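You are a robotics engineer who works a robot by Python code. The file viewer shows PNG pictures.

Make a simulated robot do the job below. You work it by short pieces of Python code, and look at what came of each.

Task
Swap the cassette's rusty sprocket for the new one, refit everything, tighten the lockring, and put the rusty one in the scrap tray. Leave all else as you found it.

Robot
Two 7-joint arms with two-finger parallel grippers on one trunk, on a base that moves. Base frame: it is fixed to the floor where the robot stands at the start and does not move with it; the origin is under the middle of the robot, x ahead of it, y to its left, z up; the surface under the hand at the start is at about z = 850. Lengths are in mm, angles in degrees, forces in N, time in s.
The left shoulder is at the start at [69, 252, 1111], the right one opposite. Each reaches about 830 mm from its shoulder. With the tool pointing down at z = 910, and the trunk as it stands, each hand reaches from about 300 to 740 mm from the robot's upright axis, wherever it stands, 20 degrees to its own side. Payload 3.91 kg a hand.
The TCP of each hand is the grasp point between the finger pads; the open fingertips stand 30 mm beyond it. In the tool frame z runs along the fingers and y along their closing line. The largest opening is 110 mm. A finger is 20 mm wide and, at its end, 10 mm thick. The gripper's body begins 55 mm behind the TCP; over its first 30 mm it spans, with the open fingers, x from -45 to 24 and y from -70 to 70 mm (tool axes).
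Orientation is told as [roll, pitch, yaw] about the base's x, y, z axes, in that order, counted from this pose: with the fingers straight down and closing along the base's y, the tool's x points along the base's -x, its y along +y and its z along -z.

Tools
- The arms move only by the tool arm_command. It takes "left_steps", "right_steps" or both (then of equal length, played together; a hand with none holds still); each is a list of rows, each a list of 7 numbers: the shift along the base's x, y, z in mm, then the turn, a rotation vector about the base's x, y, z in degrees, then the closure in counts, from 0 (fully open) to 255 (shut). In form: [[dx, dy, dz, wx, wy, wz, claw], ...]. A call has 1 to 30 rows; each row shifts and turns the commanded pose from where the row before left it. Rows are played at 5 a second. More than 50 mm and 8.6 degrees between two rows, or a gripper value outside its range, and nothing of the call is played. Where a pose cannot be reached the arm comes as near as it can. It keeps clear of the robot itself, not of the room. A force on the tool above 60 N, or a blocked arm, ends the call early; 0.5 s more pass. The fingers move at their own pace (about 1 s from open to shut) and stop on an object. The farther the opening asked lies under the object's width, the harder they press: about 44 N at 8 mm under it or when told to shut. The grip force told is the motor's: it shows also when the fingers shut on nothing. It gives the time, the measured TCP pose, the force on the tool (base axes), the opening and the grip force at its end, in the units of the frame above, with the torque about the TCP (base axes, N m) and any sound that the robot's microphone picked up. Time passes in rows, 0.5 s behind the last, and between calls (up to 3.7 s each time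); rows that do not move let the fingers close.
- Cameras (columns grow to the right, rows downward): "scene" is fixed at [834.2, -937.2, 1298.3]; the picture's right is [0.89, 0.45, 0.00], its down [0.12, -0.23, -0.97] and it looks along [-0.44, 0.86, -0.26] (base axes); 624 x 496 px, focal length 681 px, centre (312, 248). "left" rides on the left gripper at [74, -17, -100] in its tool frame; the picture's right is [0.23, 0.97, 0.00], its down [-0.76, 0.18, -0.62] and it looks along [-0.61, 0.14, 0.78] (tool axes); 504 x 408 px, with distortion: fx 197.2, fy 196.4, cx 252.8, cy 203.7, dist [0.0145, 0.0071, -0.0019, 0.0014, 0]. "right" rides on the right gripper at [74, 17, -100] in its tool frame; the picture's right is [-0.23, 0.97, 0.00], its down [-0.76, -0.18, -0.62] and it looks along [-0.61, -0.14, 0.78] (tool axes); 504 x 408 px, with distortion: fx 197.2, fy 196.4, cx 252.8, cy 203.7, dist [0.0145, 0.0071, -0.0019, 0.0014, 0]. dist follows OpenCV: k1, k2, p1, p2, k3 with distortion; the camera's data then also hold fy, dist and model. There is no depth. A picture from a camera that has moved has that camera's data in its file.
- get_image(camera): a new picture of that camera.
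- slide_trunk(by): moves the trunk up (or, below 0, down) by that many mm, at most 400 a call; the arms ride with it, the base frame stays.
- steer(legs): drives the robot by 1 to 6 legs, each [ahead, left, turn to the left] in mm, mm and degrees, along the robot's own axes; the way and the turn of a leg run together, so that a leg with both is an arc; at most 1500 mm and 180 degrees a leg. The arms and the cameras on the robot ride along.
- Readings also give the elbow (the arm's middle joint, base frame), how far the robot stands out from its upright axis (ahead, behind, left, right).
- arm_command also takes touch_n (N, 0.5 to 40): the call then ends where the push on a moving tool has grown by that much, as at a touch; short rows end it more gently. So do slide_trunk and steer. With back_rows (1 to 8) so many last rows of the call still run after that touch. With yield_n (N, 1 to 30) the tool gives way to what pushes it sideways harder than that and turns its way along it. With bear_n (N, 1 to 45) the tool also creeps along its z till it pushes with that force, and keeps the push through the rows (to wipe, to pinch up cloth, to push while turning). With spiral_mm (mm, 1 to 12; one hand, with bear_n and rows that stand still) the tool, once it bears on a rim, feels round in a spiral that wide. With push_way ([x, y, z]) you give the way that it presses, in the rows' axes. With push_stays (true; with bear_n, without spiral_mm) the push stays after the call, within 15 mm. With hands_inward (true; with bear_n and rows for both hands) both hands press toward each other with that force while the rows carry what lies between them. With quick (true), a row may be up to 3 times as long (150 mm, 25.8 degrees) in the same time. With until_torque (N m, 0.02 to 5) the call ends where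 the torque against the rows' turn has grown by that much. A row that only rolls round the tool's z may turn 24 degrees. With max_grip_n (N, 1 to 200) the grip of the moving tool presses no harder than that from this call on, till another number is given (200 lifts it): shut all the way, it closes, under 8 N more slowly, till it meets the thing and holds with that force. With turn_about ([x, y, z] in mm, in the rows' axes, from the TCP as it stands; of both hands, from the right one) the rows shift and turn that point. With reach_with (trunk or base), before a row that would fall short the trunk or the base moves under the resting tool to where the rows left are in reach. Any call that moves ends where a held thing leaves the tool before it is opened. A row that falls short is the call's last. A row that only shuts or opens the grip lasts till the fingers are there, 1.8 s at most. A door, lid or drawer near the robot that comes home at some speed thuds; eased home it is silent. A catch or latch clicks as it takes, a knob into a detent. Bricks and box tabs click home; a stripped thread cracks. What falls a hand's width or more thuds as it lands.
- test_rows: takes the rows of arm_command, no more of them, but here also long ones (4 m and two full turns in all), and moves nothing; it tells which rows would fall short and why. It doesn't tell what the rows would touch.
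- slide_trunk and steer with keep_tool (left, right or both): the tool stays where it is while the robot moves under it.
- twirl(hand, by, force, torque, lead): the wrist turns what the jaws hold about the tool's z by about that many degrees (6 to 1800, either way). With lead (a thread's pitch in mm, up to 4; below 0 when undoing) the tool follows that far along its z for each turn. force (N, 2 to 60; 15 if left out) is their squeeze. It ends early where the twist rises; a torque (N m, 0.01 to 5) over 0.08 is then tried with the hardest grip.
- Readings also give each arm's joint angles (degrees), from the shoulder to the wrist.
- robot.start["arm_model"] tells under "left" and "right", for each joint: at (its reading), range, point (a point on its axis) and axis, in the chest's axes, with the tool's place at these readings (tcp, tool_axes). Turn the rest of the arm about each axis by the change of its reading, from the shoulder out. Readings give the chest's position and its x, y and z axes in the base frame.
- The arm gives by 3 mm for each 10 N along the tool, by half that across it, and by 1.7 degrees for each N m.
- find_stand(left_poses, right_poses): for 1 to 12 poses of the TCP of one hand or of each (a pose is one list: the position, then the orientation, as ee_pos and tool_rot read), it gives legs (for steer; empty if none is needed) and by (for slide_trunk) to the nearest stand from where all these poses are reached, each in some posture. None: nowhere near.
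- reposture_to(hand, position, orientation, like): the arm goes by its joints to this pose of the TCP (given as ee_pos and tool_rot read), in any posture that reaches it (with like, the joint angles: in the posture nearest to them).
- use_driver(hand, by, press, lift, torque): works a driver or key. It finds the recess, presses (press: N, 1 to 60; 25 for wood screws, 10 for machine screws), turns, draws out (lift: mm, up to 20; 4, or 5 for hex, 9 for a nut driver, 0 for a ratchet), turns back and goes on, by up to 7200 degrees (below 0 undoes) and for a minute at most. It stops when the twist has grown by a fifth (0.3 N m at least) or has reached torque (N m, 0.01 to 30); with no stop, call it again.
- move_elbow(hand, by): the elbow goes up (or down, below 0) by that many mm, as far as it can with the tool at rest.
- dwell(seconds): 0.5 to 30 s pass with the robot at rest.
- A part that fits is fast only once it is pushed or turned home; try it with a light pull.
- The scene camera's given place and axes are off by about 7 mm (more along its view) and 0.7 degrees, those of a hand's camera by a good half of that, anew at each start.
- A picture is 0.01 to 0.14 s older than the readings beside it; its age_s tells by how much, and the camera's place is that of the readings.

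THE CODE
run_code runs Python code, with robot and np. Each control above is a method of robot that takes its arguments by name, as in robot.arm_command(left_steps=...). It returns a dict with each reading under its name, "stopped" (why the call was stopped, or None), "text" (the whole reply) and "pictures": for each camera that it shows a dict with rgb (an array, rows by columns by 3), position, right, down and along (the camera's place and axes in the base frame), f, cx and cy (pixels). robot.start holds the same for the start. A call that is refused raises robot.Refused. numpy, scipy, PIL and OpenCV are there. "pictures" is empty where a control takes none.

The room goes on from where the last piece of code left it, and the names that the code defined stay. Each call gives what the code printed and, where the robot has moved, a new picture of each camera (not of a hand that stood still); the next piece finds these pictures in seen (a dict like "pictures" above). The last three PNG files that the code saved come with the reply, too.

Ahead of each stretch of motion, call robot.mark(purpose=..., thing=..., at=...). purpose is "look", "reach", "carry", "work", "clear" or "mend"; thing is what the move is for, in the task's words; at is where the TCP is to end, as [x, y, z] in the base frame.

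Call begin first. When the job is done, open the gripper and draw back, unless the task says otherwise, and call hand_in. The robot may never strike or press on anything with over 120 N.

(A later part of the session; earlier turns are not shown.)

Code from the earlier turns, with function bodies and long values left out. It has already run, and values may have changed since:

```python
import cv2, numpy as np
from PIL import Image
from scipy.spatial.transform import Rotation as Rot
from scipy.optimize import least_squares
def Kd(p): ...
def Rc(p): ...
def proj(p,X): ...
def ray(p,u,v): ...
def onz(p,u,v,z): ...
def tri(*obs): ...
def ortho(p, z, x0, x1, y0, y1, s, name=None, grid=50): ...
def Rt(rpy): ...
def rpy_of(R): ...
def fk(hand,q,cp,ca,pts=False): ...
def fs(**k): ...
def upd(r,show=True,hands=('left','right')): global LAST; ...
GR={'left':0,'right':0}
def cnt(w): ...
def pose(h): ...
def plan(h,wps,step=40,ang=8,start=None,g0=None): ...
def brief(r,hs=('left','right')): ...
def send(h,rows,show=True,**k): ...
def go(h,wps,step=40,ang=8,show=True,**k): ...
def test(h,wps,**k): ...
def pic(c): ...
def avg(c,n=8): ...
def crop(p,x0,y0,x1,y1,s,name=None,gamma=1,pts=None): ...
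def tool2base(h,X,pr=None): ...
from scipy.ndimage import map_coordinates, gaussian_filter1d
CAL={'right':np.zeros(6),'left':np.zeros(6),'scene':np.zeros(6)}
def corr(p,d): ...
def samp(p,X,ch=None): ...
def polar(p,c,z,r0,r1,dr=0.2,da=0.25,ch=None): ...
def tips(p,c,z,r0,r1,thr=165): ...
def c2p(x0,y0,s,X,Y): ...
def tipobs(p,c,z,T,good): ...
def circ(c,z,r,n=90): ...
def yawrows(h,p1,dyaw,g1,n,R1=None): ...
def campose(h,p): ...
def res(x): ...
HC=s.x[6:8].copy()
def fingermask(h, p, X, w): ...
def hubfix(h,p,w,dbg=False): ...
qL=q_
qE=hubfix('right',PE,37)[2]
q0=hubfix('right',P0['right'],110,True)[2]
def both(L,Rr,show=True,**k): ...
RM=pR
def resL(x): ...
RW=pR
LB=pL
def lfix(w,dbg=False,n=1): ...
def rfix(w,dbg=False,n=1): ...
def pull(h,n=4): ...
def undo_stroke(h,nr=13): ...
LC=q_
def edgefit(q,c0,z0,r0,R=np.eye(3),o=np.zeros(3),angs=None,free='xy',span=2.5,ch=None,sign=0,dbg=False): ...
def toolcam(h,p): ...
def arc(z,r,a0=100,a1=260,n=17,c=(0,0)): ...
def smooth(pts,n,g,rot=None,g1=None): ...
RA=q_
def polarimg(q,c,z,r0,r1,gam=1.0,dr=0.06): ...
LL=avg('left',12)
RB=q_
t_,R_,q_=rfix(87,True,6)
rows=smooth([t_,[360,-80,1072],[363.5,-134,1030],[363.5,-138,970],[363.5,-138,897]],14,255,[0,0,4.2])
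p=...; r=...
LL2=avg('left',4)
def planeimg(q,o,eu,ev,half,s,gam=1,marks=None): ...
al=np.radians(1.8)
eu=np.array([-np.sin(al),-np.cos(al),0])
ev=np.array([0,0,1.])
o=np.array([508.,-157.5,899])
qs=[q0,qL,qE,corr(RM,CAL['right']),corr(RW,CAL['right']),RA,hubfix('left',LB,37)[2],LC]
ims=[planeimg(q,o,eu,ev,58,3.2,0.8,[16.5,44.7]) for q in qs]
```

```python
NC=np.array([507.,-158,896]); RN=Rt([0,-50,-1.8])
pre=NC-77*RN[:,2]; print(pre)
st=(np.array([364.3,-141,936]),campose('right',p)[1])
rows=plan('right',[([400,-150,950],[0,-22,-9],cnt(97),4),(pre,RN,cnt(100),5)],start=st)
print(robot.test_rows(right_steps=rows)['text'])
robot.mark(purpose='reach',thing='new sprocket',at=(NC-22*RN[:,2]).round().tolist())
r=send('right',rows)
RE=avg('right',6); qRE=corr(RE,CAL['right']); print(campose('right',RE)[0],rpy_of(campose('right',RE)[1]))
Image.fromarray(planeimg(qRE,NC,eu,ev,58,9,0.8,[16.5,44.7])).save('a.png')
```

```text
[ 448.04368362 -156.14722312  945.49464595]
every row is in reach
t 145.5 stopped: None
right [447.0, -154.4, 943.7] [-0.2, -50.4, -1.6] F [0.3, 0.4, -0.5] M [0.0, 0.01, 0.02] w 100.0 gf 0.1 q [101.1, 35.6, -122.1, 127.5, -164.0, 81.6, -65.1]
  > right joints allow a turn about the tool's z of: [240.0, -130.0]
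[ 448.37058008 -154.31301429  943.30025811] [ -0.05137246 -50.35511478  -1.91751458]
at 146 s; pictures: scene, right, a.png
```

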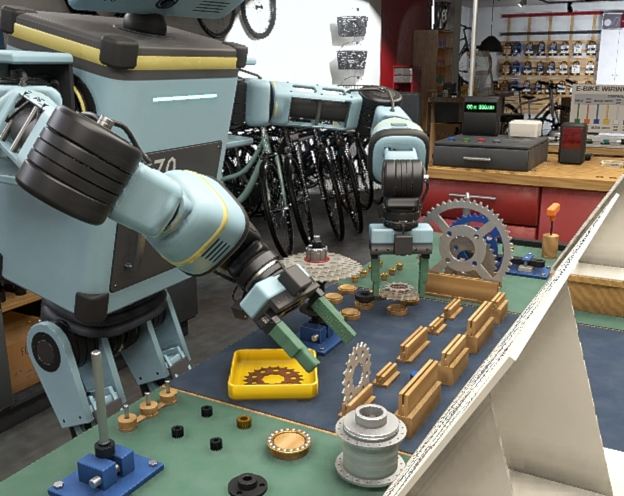

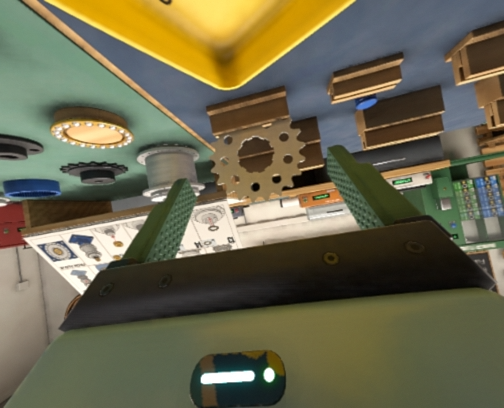

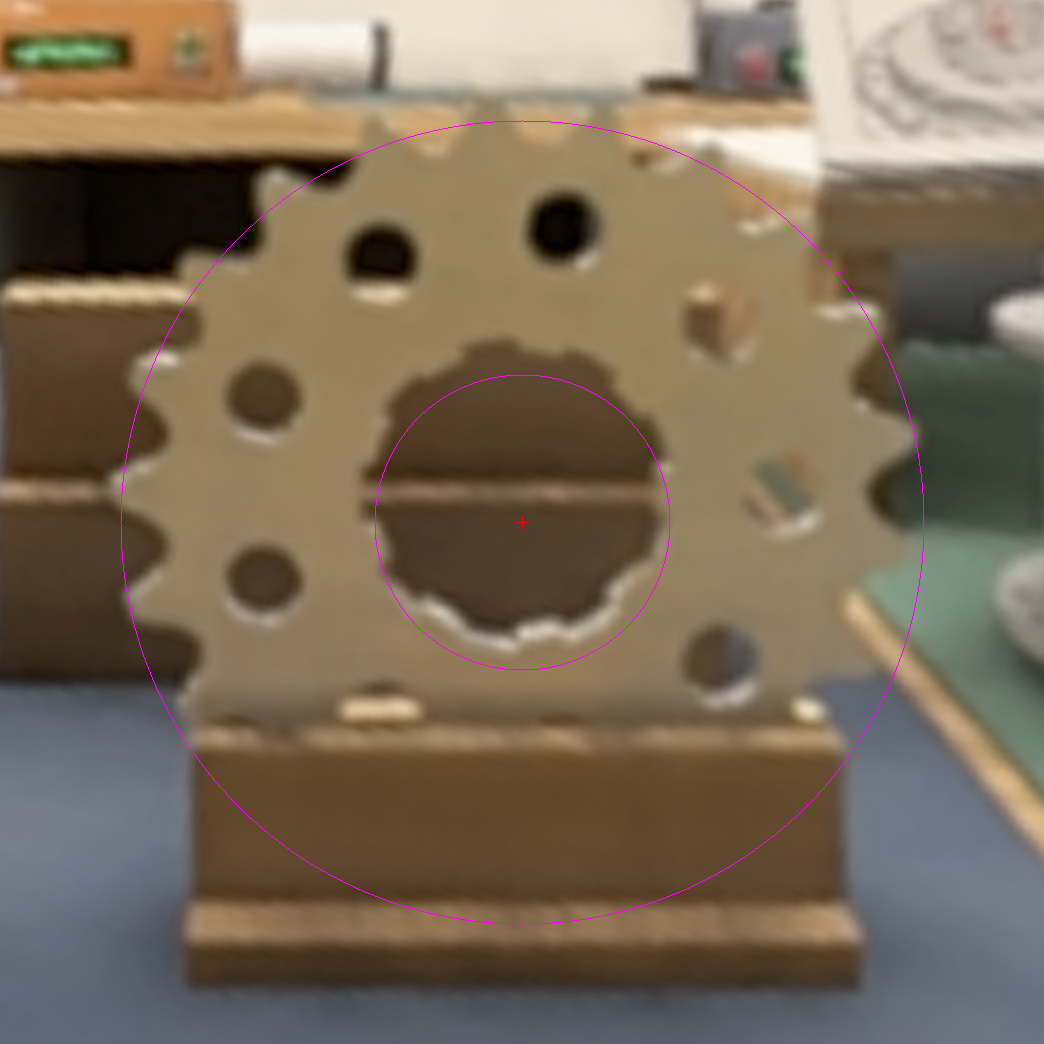

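```python
def model_pts(RH=29.6,rh=4.25,n=12):
    P=[];N=[]
    for k in range(9):
        c=RH*np.array([np.cos(np.radians(40*k)),np.sin(np.radians(40*k))])
        for a in np.linspace(0,2*np.pi,n,endpoint=False):
            e=np.array([np.cos(a),np.sin(a)]); P.append(c+rh*e); N.append(e)
    return np.array(P),np.array(N)
def fit_sprocket(views,C,R,RH=29.6,span=1.6,iters=4,dbg=True,fixRH=True,mask=None,th=1.8):
    """C: centre of the face towards the camera; R columns: hole-0 direction, second axis, normal (out of that face). Uses only the edges whose wall is hidden."""
    C=np.array(C,float); R=np.array(R,float); rh=4.25
    for it in range(iters):
        P,N=model_pts(RH,rh,16); obs=[]
        for vi,q in enumerate(views):
            X=C+P@R[:,:2].T; NN=N@R[:,:2].T
            for j in range(len(P)):
                if mask is not None and mask(X[j]): continue
                v=q['position']-X[j]; vn=v@R[:,2]; s_=(v@NN[j])/vn   # <0: the wall of this edge is seen
                t=np.arange(-span,span+.01,0.1); XX=X[j]+t[:,None]*NN[j]
                V=np.stack([samp(q,XX,k) for k in range(3)],1)
                if np.isnan(V).any(): continue
                g=np.linalg.norm(np.gradient(gaussian_filter1d(V,2,axis=0),axis=0),axis=1); k=g.argmax()
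                if s_<-0.12 or not(1<k<len(t)-2) or g[k]<1.5: continue
                obs.append((vi,j,proj(q,XX[k])[0]))
        rays=[(views[vi]['position'],ray(views[vi],*uv),j//16) for vi,j,uv in obs]
        O=np.array([r_[0] for r_ in rays]); D=np.array([r_[1] for r_ in rays]); K=np.radians(40*np.array([r_[2] for r_ in rays]))
        def f(x):
            R2=R@Rot.from_rotvec(np.radians(x[3:6])).as_matrix(); o=(O-(C+x[:3]))@R2; d=D@R2
            Y=o-d*(o[:,2]/d[:,2])[:,None]
            e=np.hypot(Y[:,0]-x[7]*np.cos(K),Y[:,1]-x[7]*np.sin(K))-x[6]
            return np.r_[e/0.15,(x[6]-4.25)/0.1,(x[7]-RH)/(0.001 if fixRH else 1),x[3:5]/5]
        s_=least_squares(f,[0,0,0,0,0,0,rh,RH],loss='soft_l1')
        C=C+s_.x[:3]; R=R@Rot.from_rotvec(np.radians(s_.x[3:6])).as_matrix(); rh=s_.x[6]; RH=s_.x[7]
    if dbg: print(len(obs),'edges rms',(0.15*np.sqrt(np.mean(s_.fun**2))).round(2),'C',C.round(2),'n',R[:,2].round(4),'rh',round(rh,2),'RH',round(RH,2),'sd',np.sqrt(np.diag(np.linalg.inv(s_.jac.T@s_.jac)))[:6].round(2))
    return C,R
def Rz(a): return Rot.from_euler('z',a,degrees=True).as_matrix()
print('rusty on the hub, for the hole circle')
Cr,Rr_=fit_sprocket([RA,RB],np.r_[HC,999.4],Rz(28.4),fixRH=False); print(np.degrees(np.arctan2(Rr_[1,0],Rr_[0,0])))
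Rn=np.array([eu,ev,np.cross(eu,ev)]).T
Cn,Rn1=fit_sprocket([qRE],[506,-157.2,899.3],Rn,mask=lambda X:X[2]<879)
Cn2,Rn2=fit_sprocket([qRE,qL,qE],Cn,Rn1,mask=lambda X:X[2]<881)
```

```text
rusty on the hub, for the hole circle
161 edges rms 0.53 C [352.64  27.99 999.61] n [-0.0262  0.0258  0.9993] rh 4.22 RH 29.37 sd [0.2  0.12 0.46 0.29 0.3  0.08]
28.05354983988124
64 edges rms 0.32 C [ 505.39 -157.09  899.85] n [-0.9975  0.0476 -0.0528] rh 4.05 RH 29.6 sd [0.3  0.04 0.08 0.59 0.4  0.1 ]
122 edges rms 0.35 C [ 505.24 -157.03  899.85] n [-0.9991  0.0317 -0.029 ] rh 4.05 RH 29.6 sd [0.06 0.04 0.05 0.11 0.11 0.08]
at 146 s; pictures: none, as the robot has not moved
```

```python
tp,RR=campose('right',RE)
Cm=Cn2-0.9*Rn2[:,2]
tgt=Cm-22*RR[:,2]; print(tgt)
rows=smooth([tp,tgt],6,GR['right'],None,cnt(96))
print(robot.test_rows(right_steps=rows)['text'])
r=send('right',rows,touch_n=4)
RF=avg('right',6); qRF=corr(RF,CAL['right']); tp,RR=campose('right',RF)
Cn3,Rn3=fit_sprocket([qRF],Cn2,Rn2,mask=lambda X:X[2]<879,span=2.2)
print('centre in tool',((Cn3-0.9*Rn3[:,2]-tp)@RR).round(2))
Image.fromarray(planeimg(qRF,Cn3,eu,ev,62,8,0.8,[16.5,44.7])).save('a.png')
crop(avg('scene',3),260,290,400,425,8,'b.png',0.8);
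```

```text
[ 489.20784383 -156.47595707  913.91628218]
every row is in reach
t 148.0 stopped: None
right [487.7, -154.8, 915.5] [-0.2, -50.4, -1.7] F [-0.2, -0.1, 1.1] M [0.0, -0.04, 0.02] w 97.2 gf 0.0 q [102.0, 31.5, -126.5, 116.9, -164.0, 72.9, -62.5]
  > right joints allow a turn about the tool's z of: [230.0, -130.0]
73 edges rms 0.66 C [ 500.62 -156.32  899.21] n [-0.9825  0.111   0.1499] rh 4.25 RH 29.6 sd [0.51 0.09 0.1  1.37 1.48 0.11]
centre in tool [ 2.81 -1.39 20.97]
at 148 s; pictures: scene, right, a.png, b.png
```

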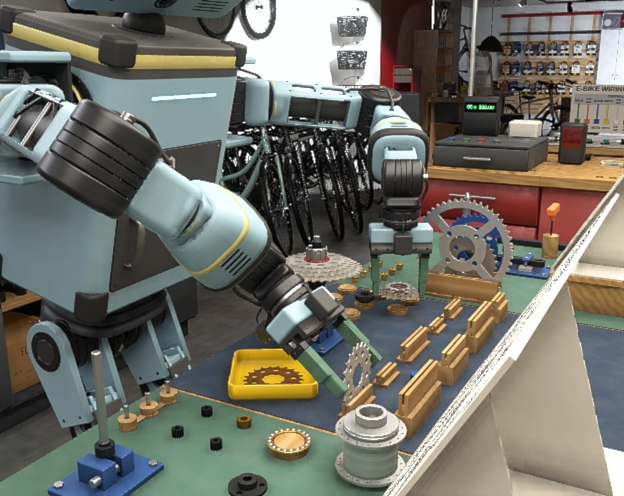

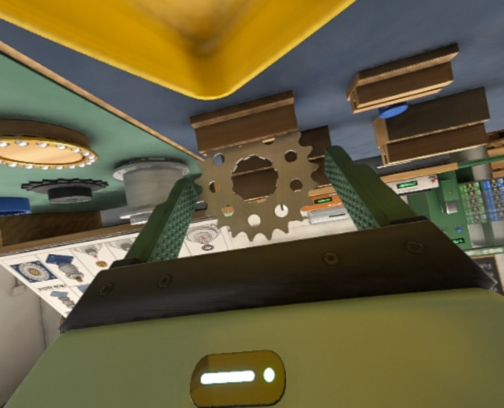

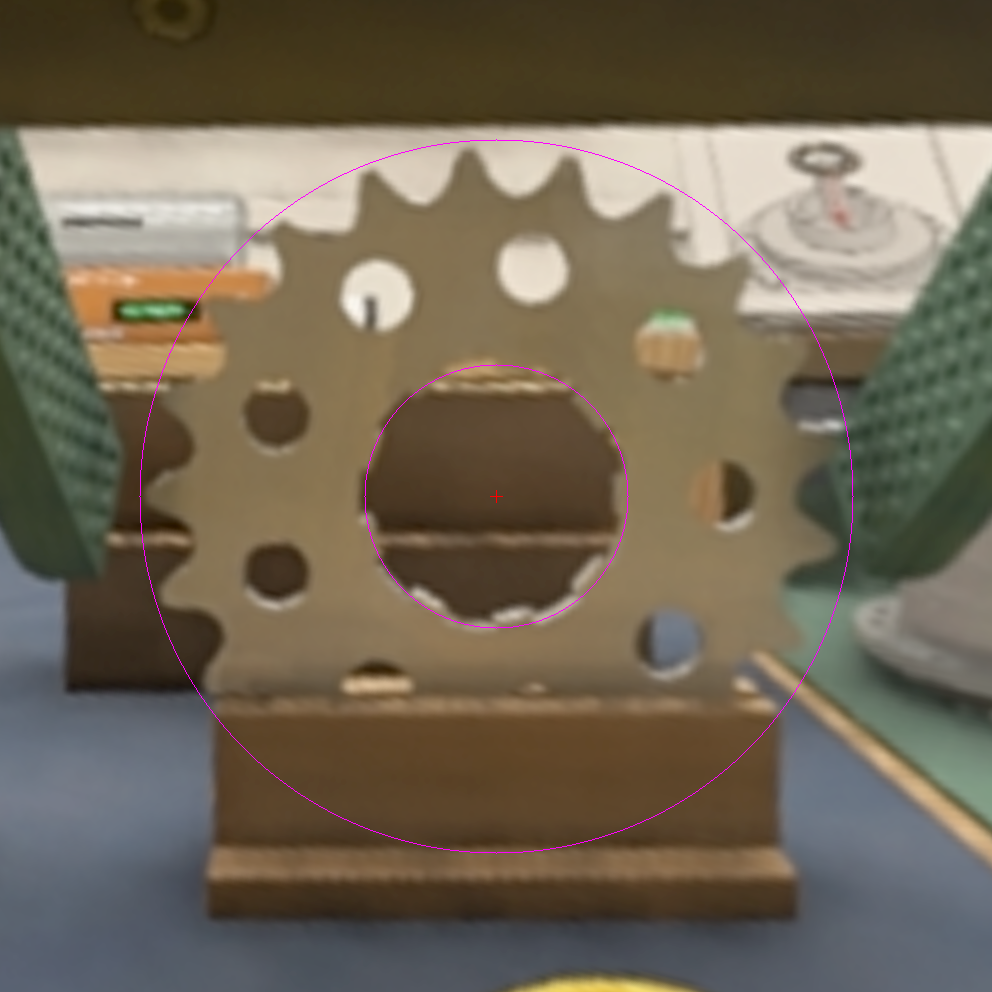

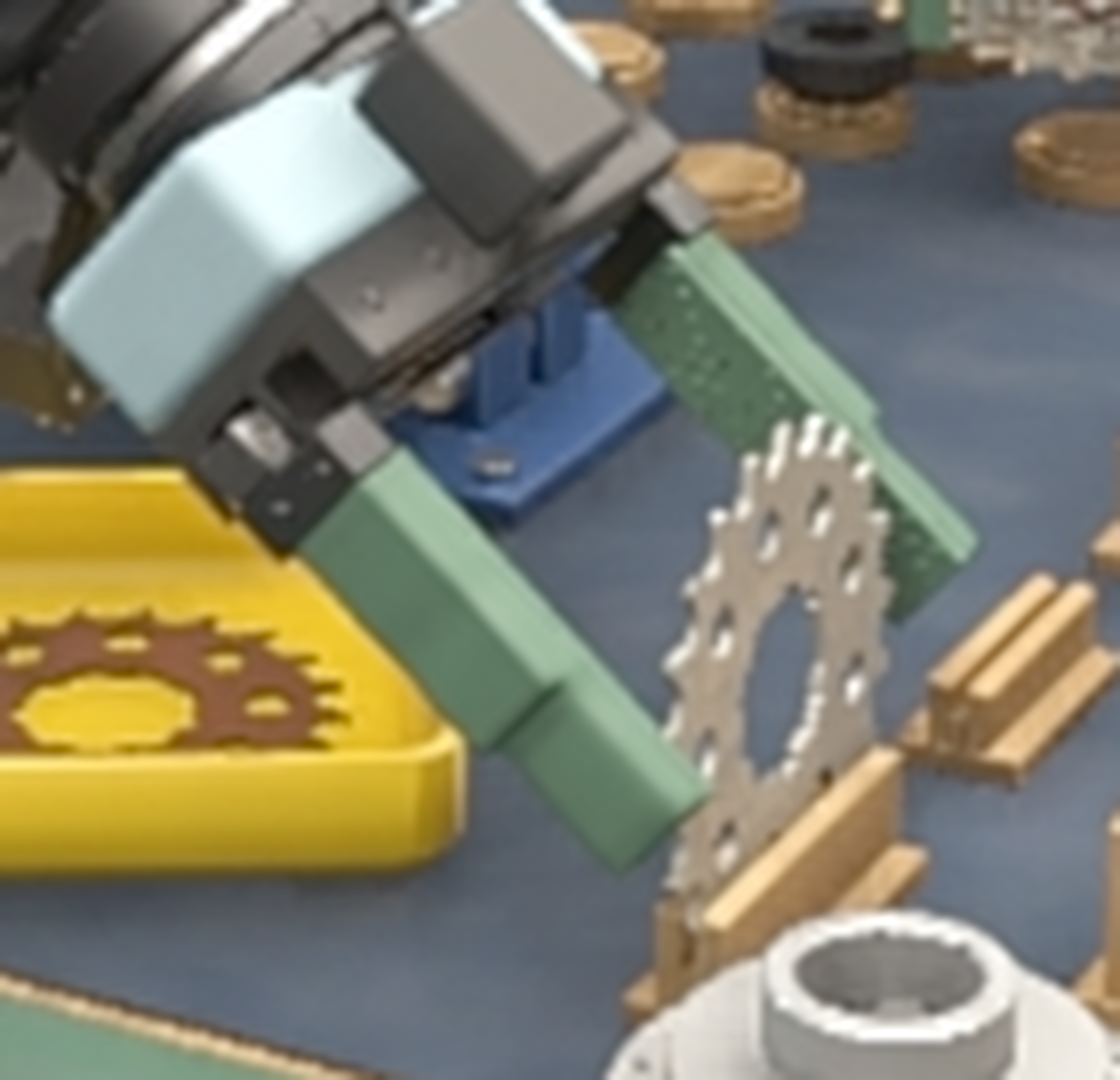

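```python
def pnp_holes(q,uvs,ks,C,R,RH=29.5,tiltsd=3):
    def f(x):
        R2=R@Rot.from_rotvec(np.radians(x[3:6])).as_matrix(); a=np.radians(40*np.array(ks))
        X=C+x[:3]+RH*np.stack([np.cos(a),np.sin(a)],1)@R2[:,:2].T
        return np.r_[((proj(q,X)-uvs)/0.25).ravel(),x[3:5]/tiltsd]
    s_=least_squares(f,np.zeros(6)); print('rms px',0.25*np.sqrt(np.mean(s_.fun[:-2]**2)).round(2),'sd',np.sqrt(np.diag(np.linalg.inv(s_.jac.T@s_.jac))).round(2))
    return C+s_.x[:3],R@Rot.from_rotvec(np.radians(s_.x[3:6])).as_matrix()
H=[(724,495,0),(670,347,1),(533,269,2),(378,296,3),(277,416,4),(277,575,5),(670,643,8)]
uvs=proj(qRF,[Cn3+(a/8-62)*eu+(62-b/8)*ev for a,b,k in H])
C4,R4=pnp_holes(qRF,uvs,[h[2] for h in H],Cn2,Rn2,tiltsd=0.7)
ct=(C4-0.4*R4[:,2]-tp)@RR; print(C4.round(2),R4[:,2].round(3),'in tool',ct.round(2),tp)
```

```text
rms px 0.0975 sd [0.34 0.09 0.07 0.59 0.55 0.14]
[ 503.84 -156.48  898.76] [-0.999  0.033 -0.02 ] in tool [ 1.3  -1.37 23.28] [ 487.19049214 -154.53590681  914.60433869]
at 148 s; pictures: none, as the robot has not moved
```

```python
d=RR@np.array([1.3,-1.4,1.8])
r=send('right',[[*map(float,d),0,0,0,GR['right']],[0,0,0,0,0,0,GR['right']],[0,0,0,0,0,0,255],[0,0,0,0,0,0,255],[0,0,0,0,0,0,255]])
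RG=avg('right',3)
robot.mark(purpose='carry',thing='new sprocket',at=[490,-157,960])
r=send('right',[[0,0,2,0,0,0,255]]*2+[[0,0,5,0,0,0,255]]*8,touch_n=6)
RHp=avg('right',6)
Image.fromarray(np.vstack([crop(x,160,120,350,255,6,None,0.7) for x in (RG,RHp)])).save('a.png')
crop(avg('scene',3),260,270,400,425,7,'b.png',0.8);
```

```text
t 149.3 stopped: None
right [488.3, -156.3, 912.8] [-0.2, -50.4, -1.7] F [0.3, 0.7, -0.8] M [0.01, 0.01, 0.01] w 86.7 gf 43.8 q [102.7, 31.0, -127.7, 116.6, -164.0, 72.3, -61.4]
  > left_mean force: [-0.02, -0.17, -1.08]
  > right_mean force: [0.05, -0.12, 0.28]
  > right joints allow a turn about the tool's z of: [230.0, -130.0]
t 151.7 stopped: None
right [487.8, -156.6, 957.6] [-0.2, -50.4, -1.7] F [0.0, -0.4, -0.6] M [-0.01, 0.0, 0.0] w 86.7 gf 43.6 q [108.4, 32.8, -126.5, 121.1, -158.7, 73.1, -63.8]
  > right joints allow a turn about the tool's z of: [250.0, -130.0]
at 152 s; pictures: scene, right, a.png, b.png
```

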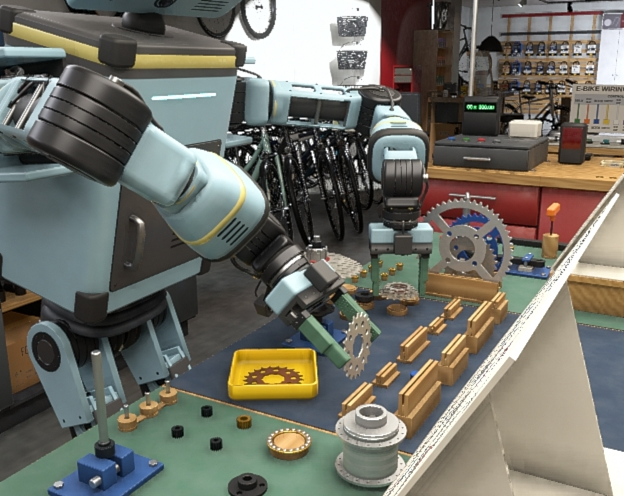

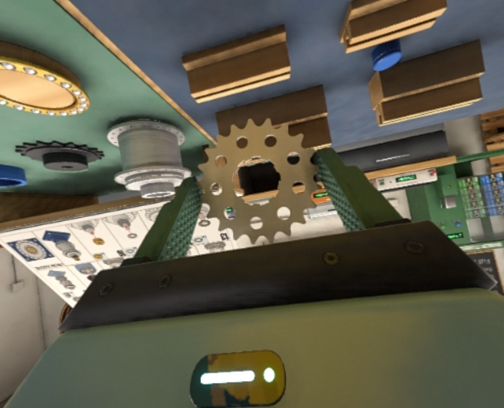

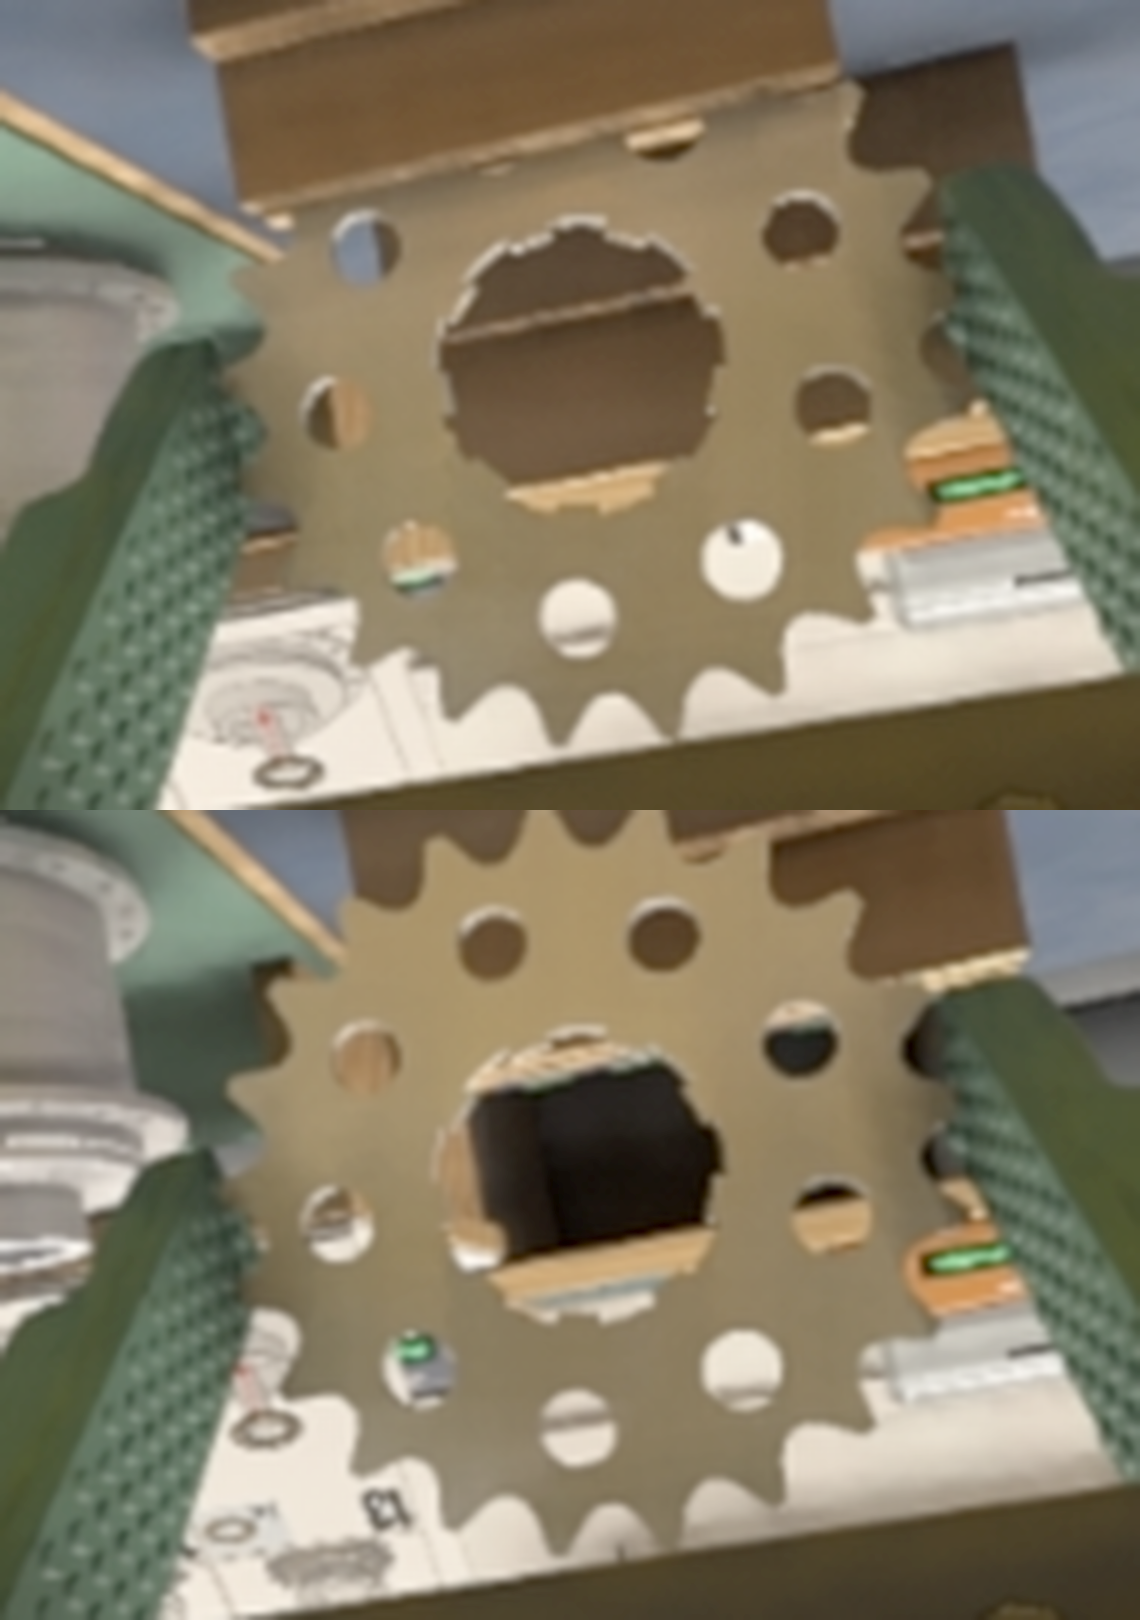

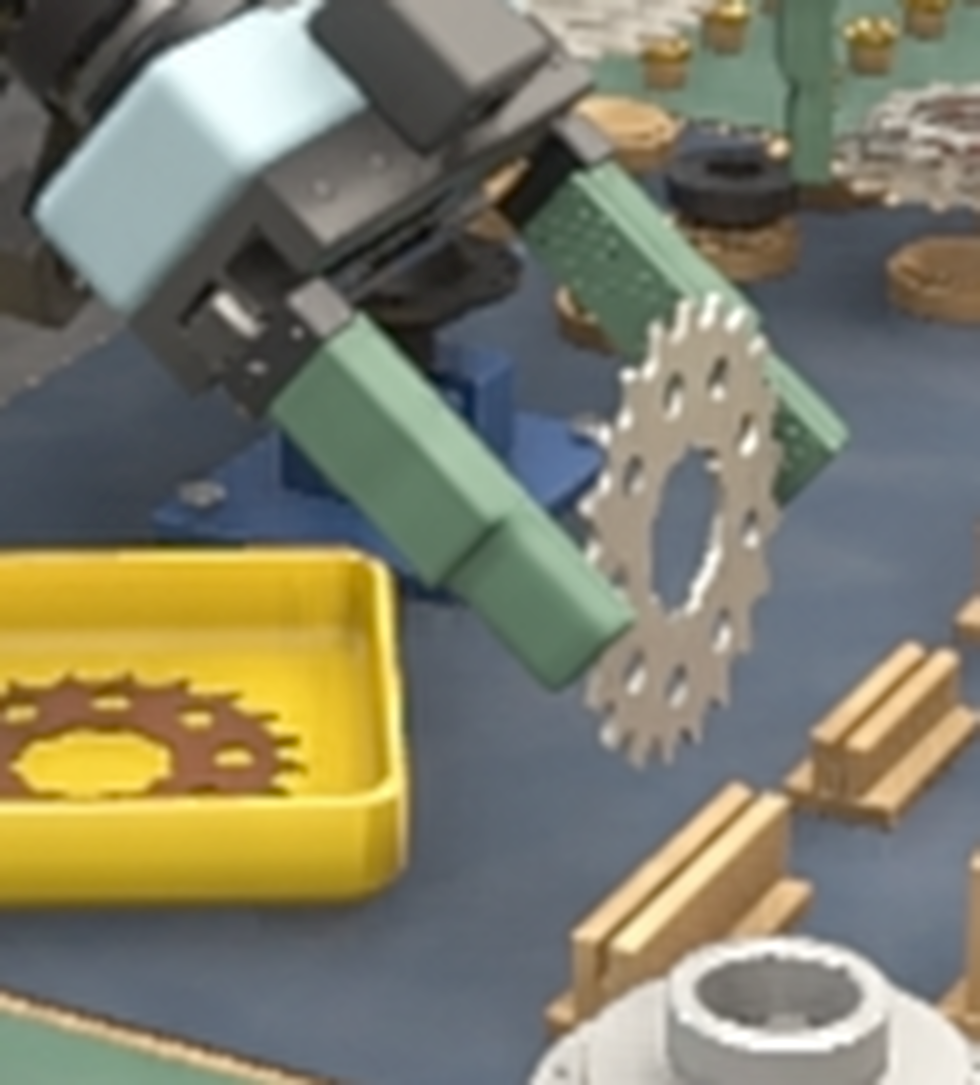

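```python
H=[(337,1222),(420,1370),(578,1428),(742,1369),(833,1215),(801,1039),(665,933),(492,943),(366,1056)]
uvs=np.array([c2p(160,120,6,a,b-810) for a,b in H])
qt=toolcam('right',RHp)
Rprior=RR.T@Rn2
Ct,Rt_=pnp_holes(qt,uvs,range(9),np.array([0,0,21.5]),Rprior,tiltsd=1.0)
print(Ct.round(2),Rt_.round(3),'prior n',Rprior[:,2].round(3),np.degrees(np.arctan2(Rt_[0,2],-Rt_[2,2])),np.degrees(np.arctan2(Rprior[0,2],-Rprior[2,2])))
def tool_for(Cw,hole0,Ct,Rs):
    Rw=Rz(hole0)@Rs.T
    return np.array(Cw)-Rw@Ct,Rw
for h0 in (148,188,228):
    P_,R_=tool_for([HC[0],HC[1],1060],h0,Ct,Rt_); print(h0,P_.round(1),rpy_of(R_).round(1),R_[:,2].round(2))
tp,Rc_=campose('right',RHp); print(tp)
```

```text
rms px 0.1275 sd [0.18 0.07 0.26 0.62 0.62 0.13]
[ 0.66  0.22 20.94] [[ 0.    -0.76   0.65 ]
 [-1.    -0.003 -0.003]
 [ 0.004 -0.65  -0.76 ]] prior n [ 0.659 -0.002 -0.752] 40.557804497809904 41.25899812909752
148 [ 345.7   15.8 1075.5] [  -0.2   40.6 -122. ] [ 0.34  0.55 -0.76]
188 [ 355.1   13.7 1075.5] [ -0.2  40.6 -82. ] [-0.09  0.64 -0.76]
228 [ 363.7   18.2 1075.5] [ -0.2  40.6 -42. ] [-0.49  0.43 -0.76]
[ 488.38980669 -157.5211814   956.45294438]
at 152 s; pictures: none, as the robot has not moved
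```

```python
def boxpts(x,y,z,n=5): 
    return np.array(np.meshgrid(np.linspace(*x,n),np.linspace(*y,n*2),np.linspace(*z,n))).reshape(3,-1).T
HAND=np.vstack([boxpts((-10,10),(43,62),(-55,30)),boxpts((-10,10),(-62,-43),(-55,30)),boxpts((-48,28),(-72,72),(-110,-55)),boxpts((50,100),(-8,42),(-130,-85)),boxpts((-50,50),(-50,50),(-240,-110))])
SPR=Ct+circ((0,0),0,45,30)[:,:2]@Rt_[:,:2].T
def clear_hub(W):
    r_=np.hypot(W[:,0]-HC[0],W[:,1]-HC[1]); z=W[:,2]; d=[]
    for R_,z0,z1 in ((76,978,984),(52,978,996),(18,850,1016),(7,850,1034)):
        d.append(np.hypot(np.maximum(r_-R_,0),np.maximum(np.maximum(z-z1,z0-z),0)).min())
    return min(d)
def simulate(rows,p,R,pts):
    out=[]
    for w in rows:
        p=p+w[:3]; R=Rot.from_rotvec(w[3:6],degrees=True).as_matrix()@R; W=pts@R.T+p
        out.append((round(clear_hub(W)),round(W[:,2].min())))
    return out,p,R
P1,R1=tool_for([HC[0],HC[1],1052],188.2,Ct,Rt_)
rv=Rot.from_matrix(R1@Rc_.T).as_rotvec(degrees=True); print(rv,np.linalg.norm(rv))
rows=smooth([tp,[470,-145,1030],[410,-70,1085],[362,0,1085],P1],24,255,rv)
print(np.abs(np.linalg.norm(np.array(rows)[:,3:6],axis=1)).max())
o,pe,Re=simulate(rows,tp,Rc_,np.vstack([HAND,SPR])); print(o,pe,rpy_of(Re))
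print(robot.test_rows(right_steps=rows)['text'])
```

```text
[ 64.65413321  72.56506601 -61.37476719] 114.94654320710669
7.501767296840636
[(46, 899), (48, 903), (53, 910), (51, 919), (46, 929), (47, 942), (60, 955), (79, 968), (96, 980), (87, 994), (72, 1009), (59, 1022), (54, 1032), (49, 1038), (44, 1039), (27, 1041), (19, 1043), (23, 1046), (30, 1048), (37, 1050), (38, 1046), (36, 1042), (34, 1039), (33, 1038)] [ 355.13300356   13.72471018 1067.47730935] [ -0.20229784  40.55762807 -81.76559823]
every row is in reach
at 152 s; pictures: scene
```

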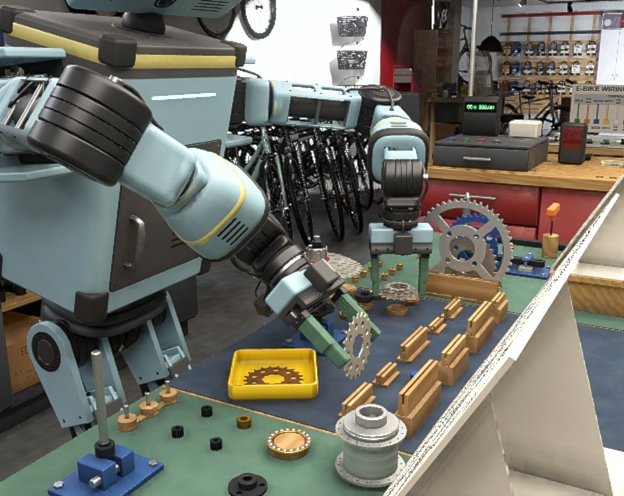

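```python
rows=smooth([tp,[472,-146,1035],[415,-75,1095],[364,-3,1092],P1],24,255,rv)
print(min(x[0] for x in simulate(rows,tp,Rc_,np.vstack([HAND,SPR]))[0]))
robot.mark(purpose='carry',thing='new sprocket',at=[355,13.7,1024])
r=send('right',rows)
t_,R_,q_=rfix(87,True,6); RI=q_
print('sprocket centre',(t_+R_@Ct).round(2),'normal',(R_@Rt_[:,2]).round(3),'hole0',np.degrees(np.arctan2(*(R_@Rt_[:,0])[1::-1])))
crop(q_,160,85,350,255,6,'a.png',1.0)
crop(avg('scene',4),265,185,370,290,10,'b.png',0.8);
```

```text
27
t 156.8 stopped: None
right [356.0, 13.5, 1067.3] [0.1, 40.5, -81.2] F [0.5, 0.4, -0.6] M [0.01, -0.02, 0.01] w 86.7 gf 43.8 q [104.0, 33.6, -94.8, 119.0, -80.3, 46.6, -18.1]
  > right joints allow a turn about the tool's z of: [290.0, -150.0]
6 teeth, rms 0.7769999999999999 off [ 0.89 -1.05  0.32]
right fix [ 356.49   13.68 1066.93] [ -0.05  40.5  -81.65]
sprocket centre [ 354.64   27.66 1051.44] normal [-0.002  0.001  1.   ] hole0 -171.78696036217264
at 157 s; pictures: scene, right, a.png, b.png
```

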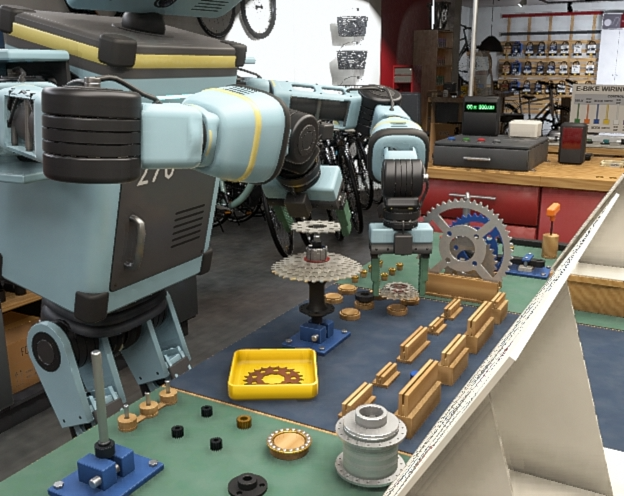

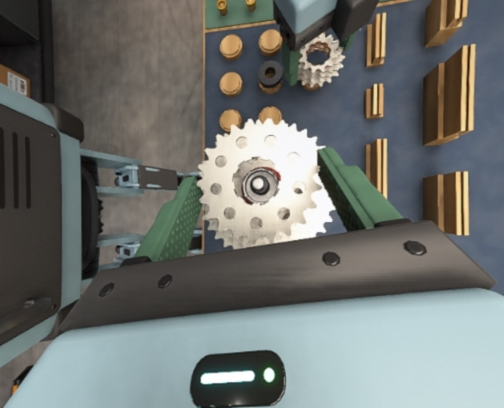

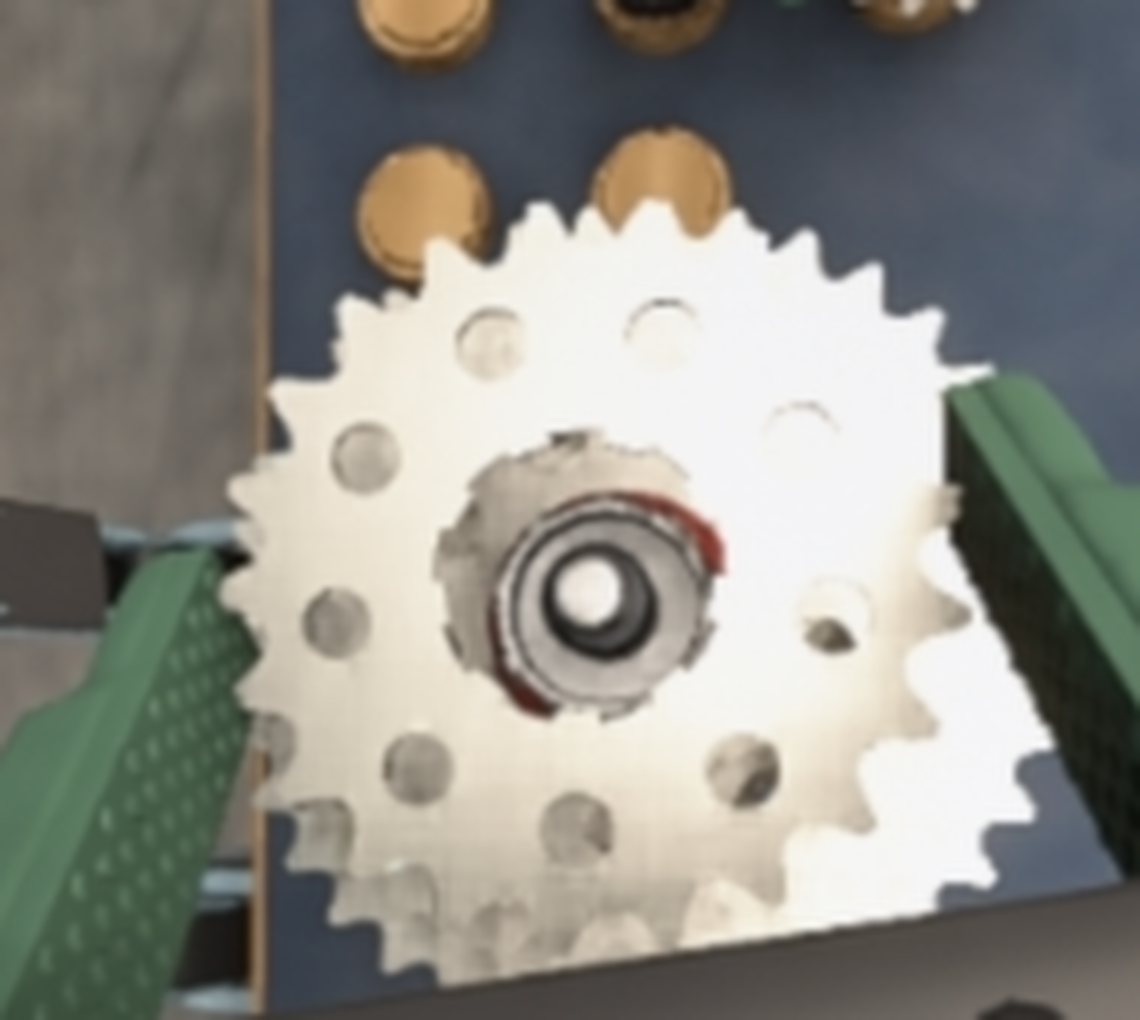

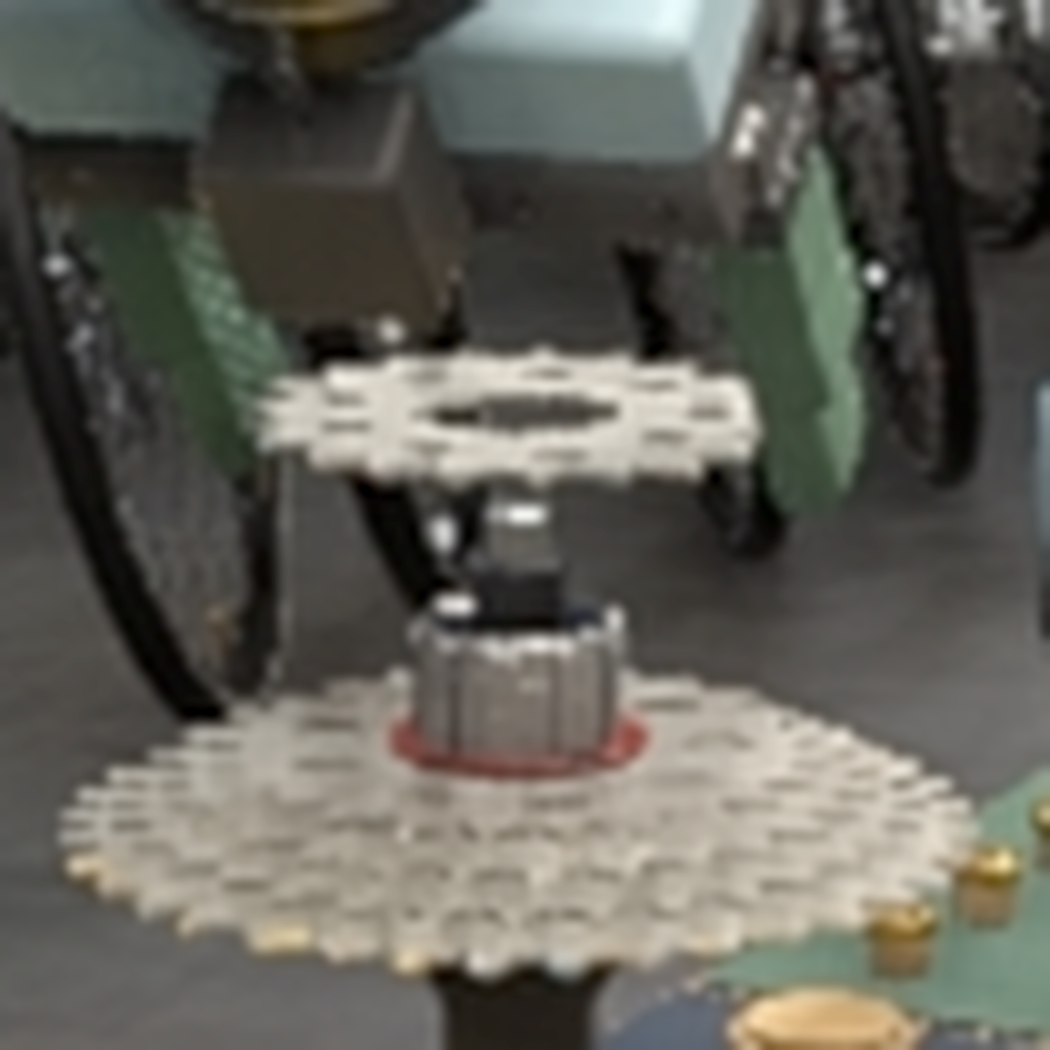

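```python
def rim_fit(p,z=1015.3,c0=None,dbg=True):
    """centre of the dark line at the freehub's inner rim, by the hand's own camera pose"""
    q=corr(p,CAL['right']); c=np.array(HC if c0 is None else c0,float); r0=14.3
    for it in range(3):
        pts=[]
        for a in np.radians(np.arange(0,360,6)):
            rr=np.arange(r0-2.2,r0+1.8,0.1); X=np.stack([c[0]+rr*np.cos(a),c[1]+rr*np.sin(a),np.full(len(rr),z)],1)
            v=samp(q,X); j=v.argmin()
            if 3<j<len(rr)-4 and min(v[:j].max(),v[j:].max())-v[j]>15: pts.append(X[j,:2])
        pts=np.array(pts); s_=least_squares(lambda x:(np.hypot(*(pts-x[:2]).T)-x[2])/0.15,[*c,r0],loss='soft_l1'); c=s_.x[:2]; r0=s_.x[2]
    if dbg: print(len(pts),'rim pts, centre',c.round(2),'r',round(r0,2),'rms',0.15*np.sqrt(np.mean(s_.fun**2)).round(1))
    return c
p=avg('right',4); tp,RR=campose('right',p); q=corr(p,CAL['right'])
c0=onz(q,*c2p(160,85,6,608,605),1015.3)[:2]; c=rim_fit(p,c0=c0); sc_=tp+RR@Ct; print('sprocket',sc_.round(2),'error',(c-sc_[:2]).round(2))
e=c-sc_[:2]
r=send('right',smooth([[0,0,0],[e[0],e[1],1021.5-sc_[2]]],7,255),touch_n=3)
p=avg('right',6); RJ=p; tp,RR=campose('right',p); q=corr(p,CAL['right']); c=rim_fit(p,c0=c); sc_=tp+RR@Ct; print('sprocket',sc_.round(2),'error',(c-sc_[:2]).round(2))
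crop(p,222,148,292,218,15,'a.png',1.3)
Image.fromarray(np.vstack([polarimg(q,sc_[:2],sc_[2],11,23,1.4,dr=0.05),polarimg(q,c,1015.3,11,23,1.4,dr=0.05)])).save('b.png')
crop(avg('scene',4),275,215,360,285,12,'c.png',0.8);
```

```text
50 rim pts, centre [353.05  28.57] r 13.75 rms 0.21
sprocket [ 353.75   28.71 1051.12] error [-0.7  -0.14]
t 158.6 stopped: None
right [354.8, 13.5, 1038.7] [0.3, 40.4, -81.1] F [-0.3, 0.8, -0.8] M [-0.04, -0.01, -0.03] w 86.7 gf 43.8 q [101.1, 33.3, -96.8, 118.5, -83.9, 44.6, -18.5]
  > right joints allow a turn about the tool's z of: [290.0, -150.0]
50 rim pts, centre [353.02  28.29] r 13.78 rms 0.075
sprocket [ 352.96   28.38 1024.23] error [ 0.06 -0.09]
at 159 s; pictures: scene, right, a.png, b.png, c.png
```

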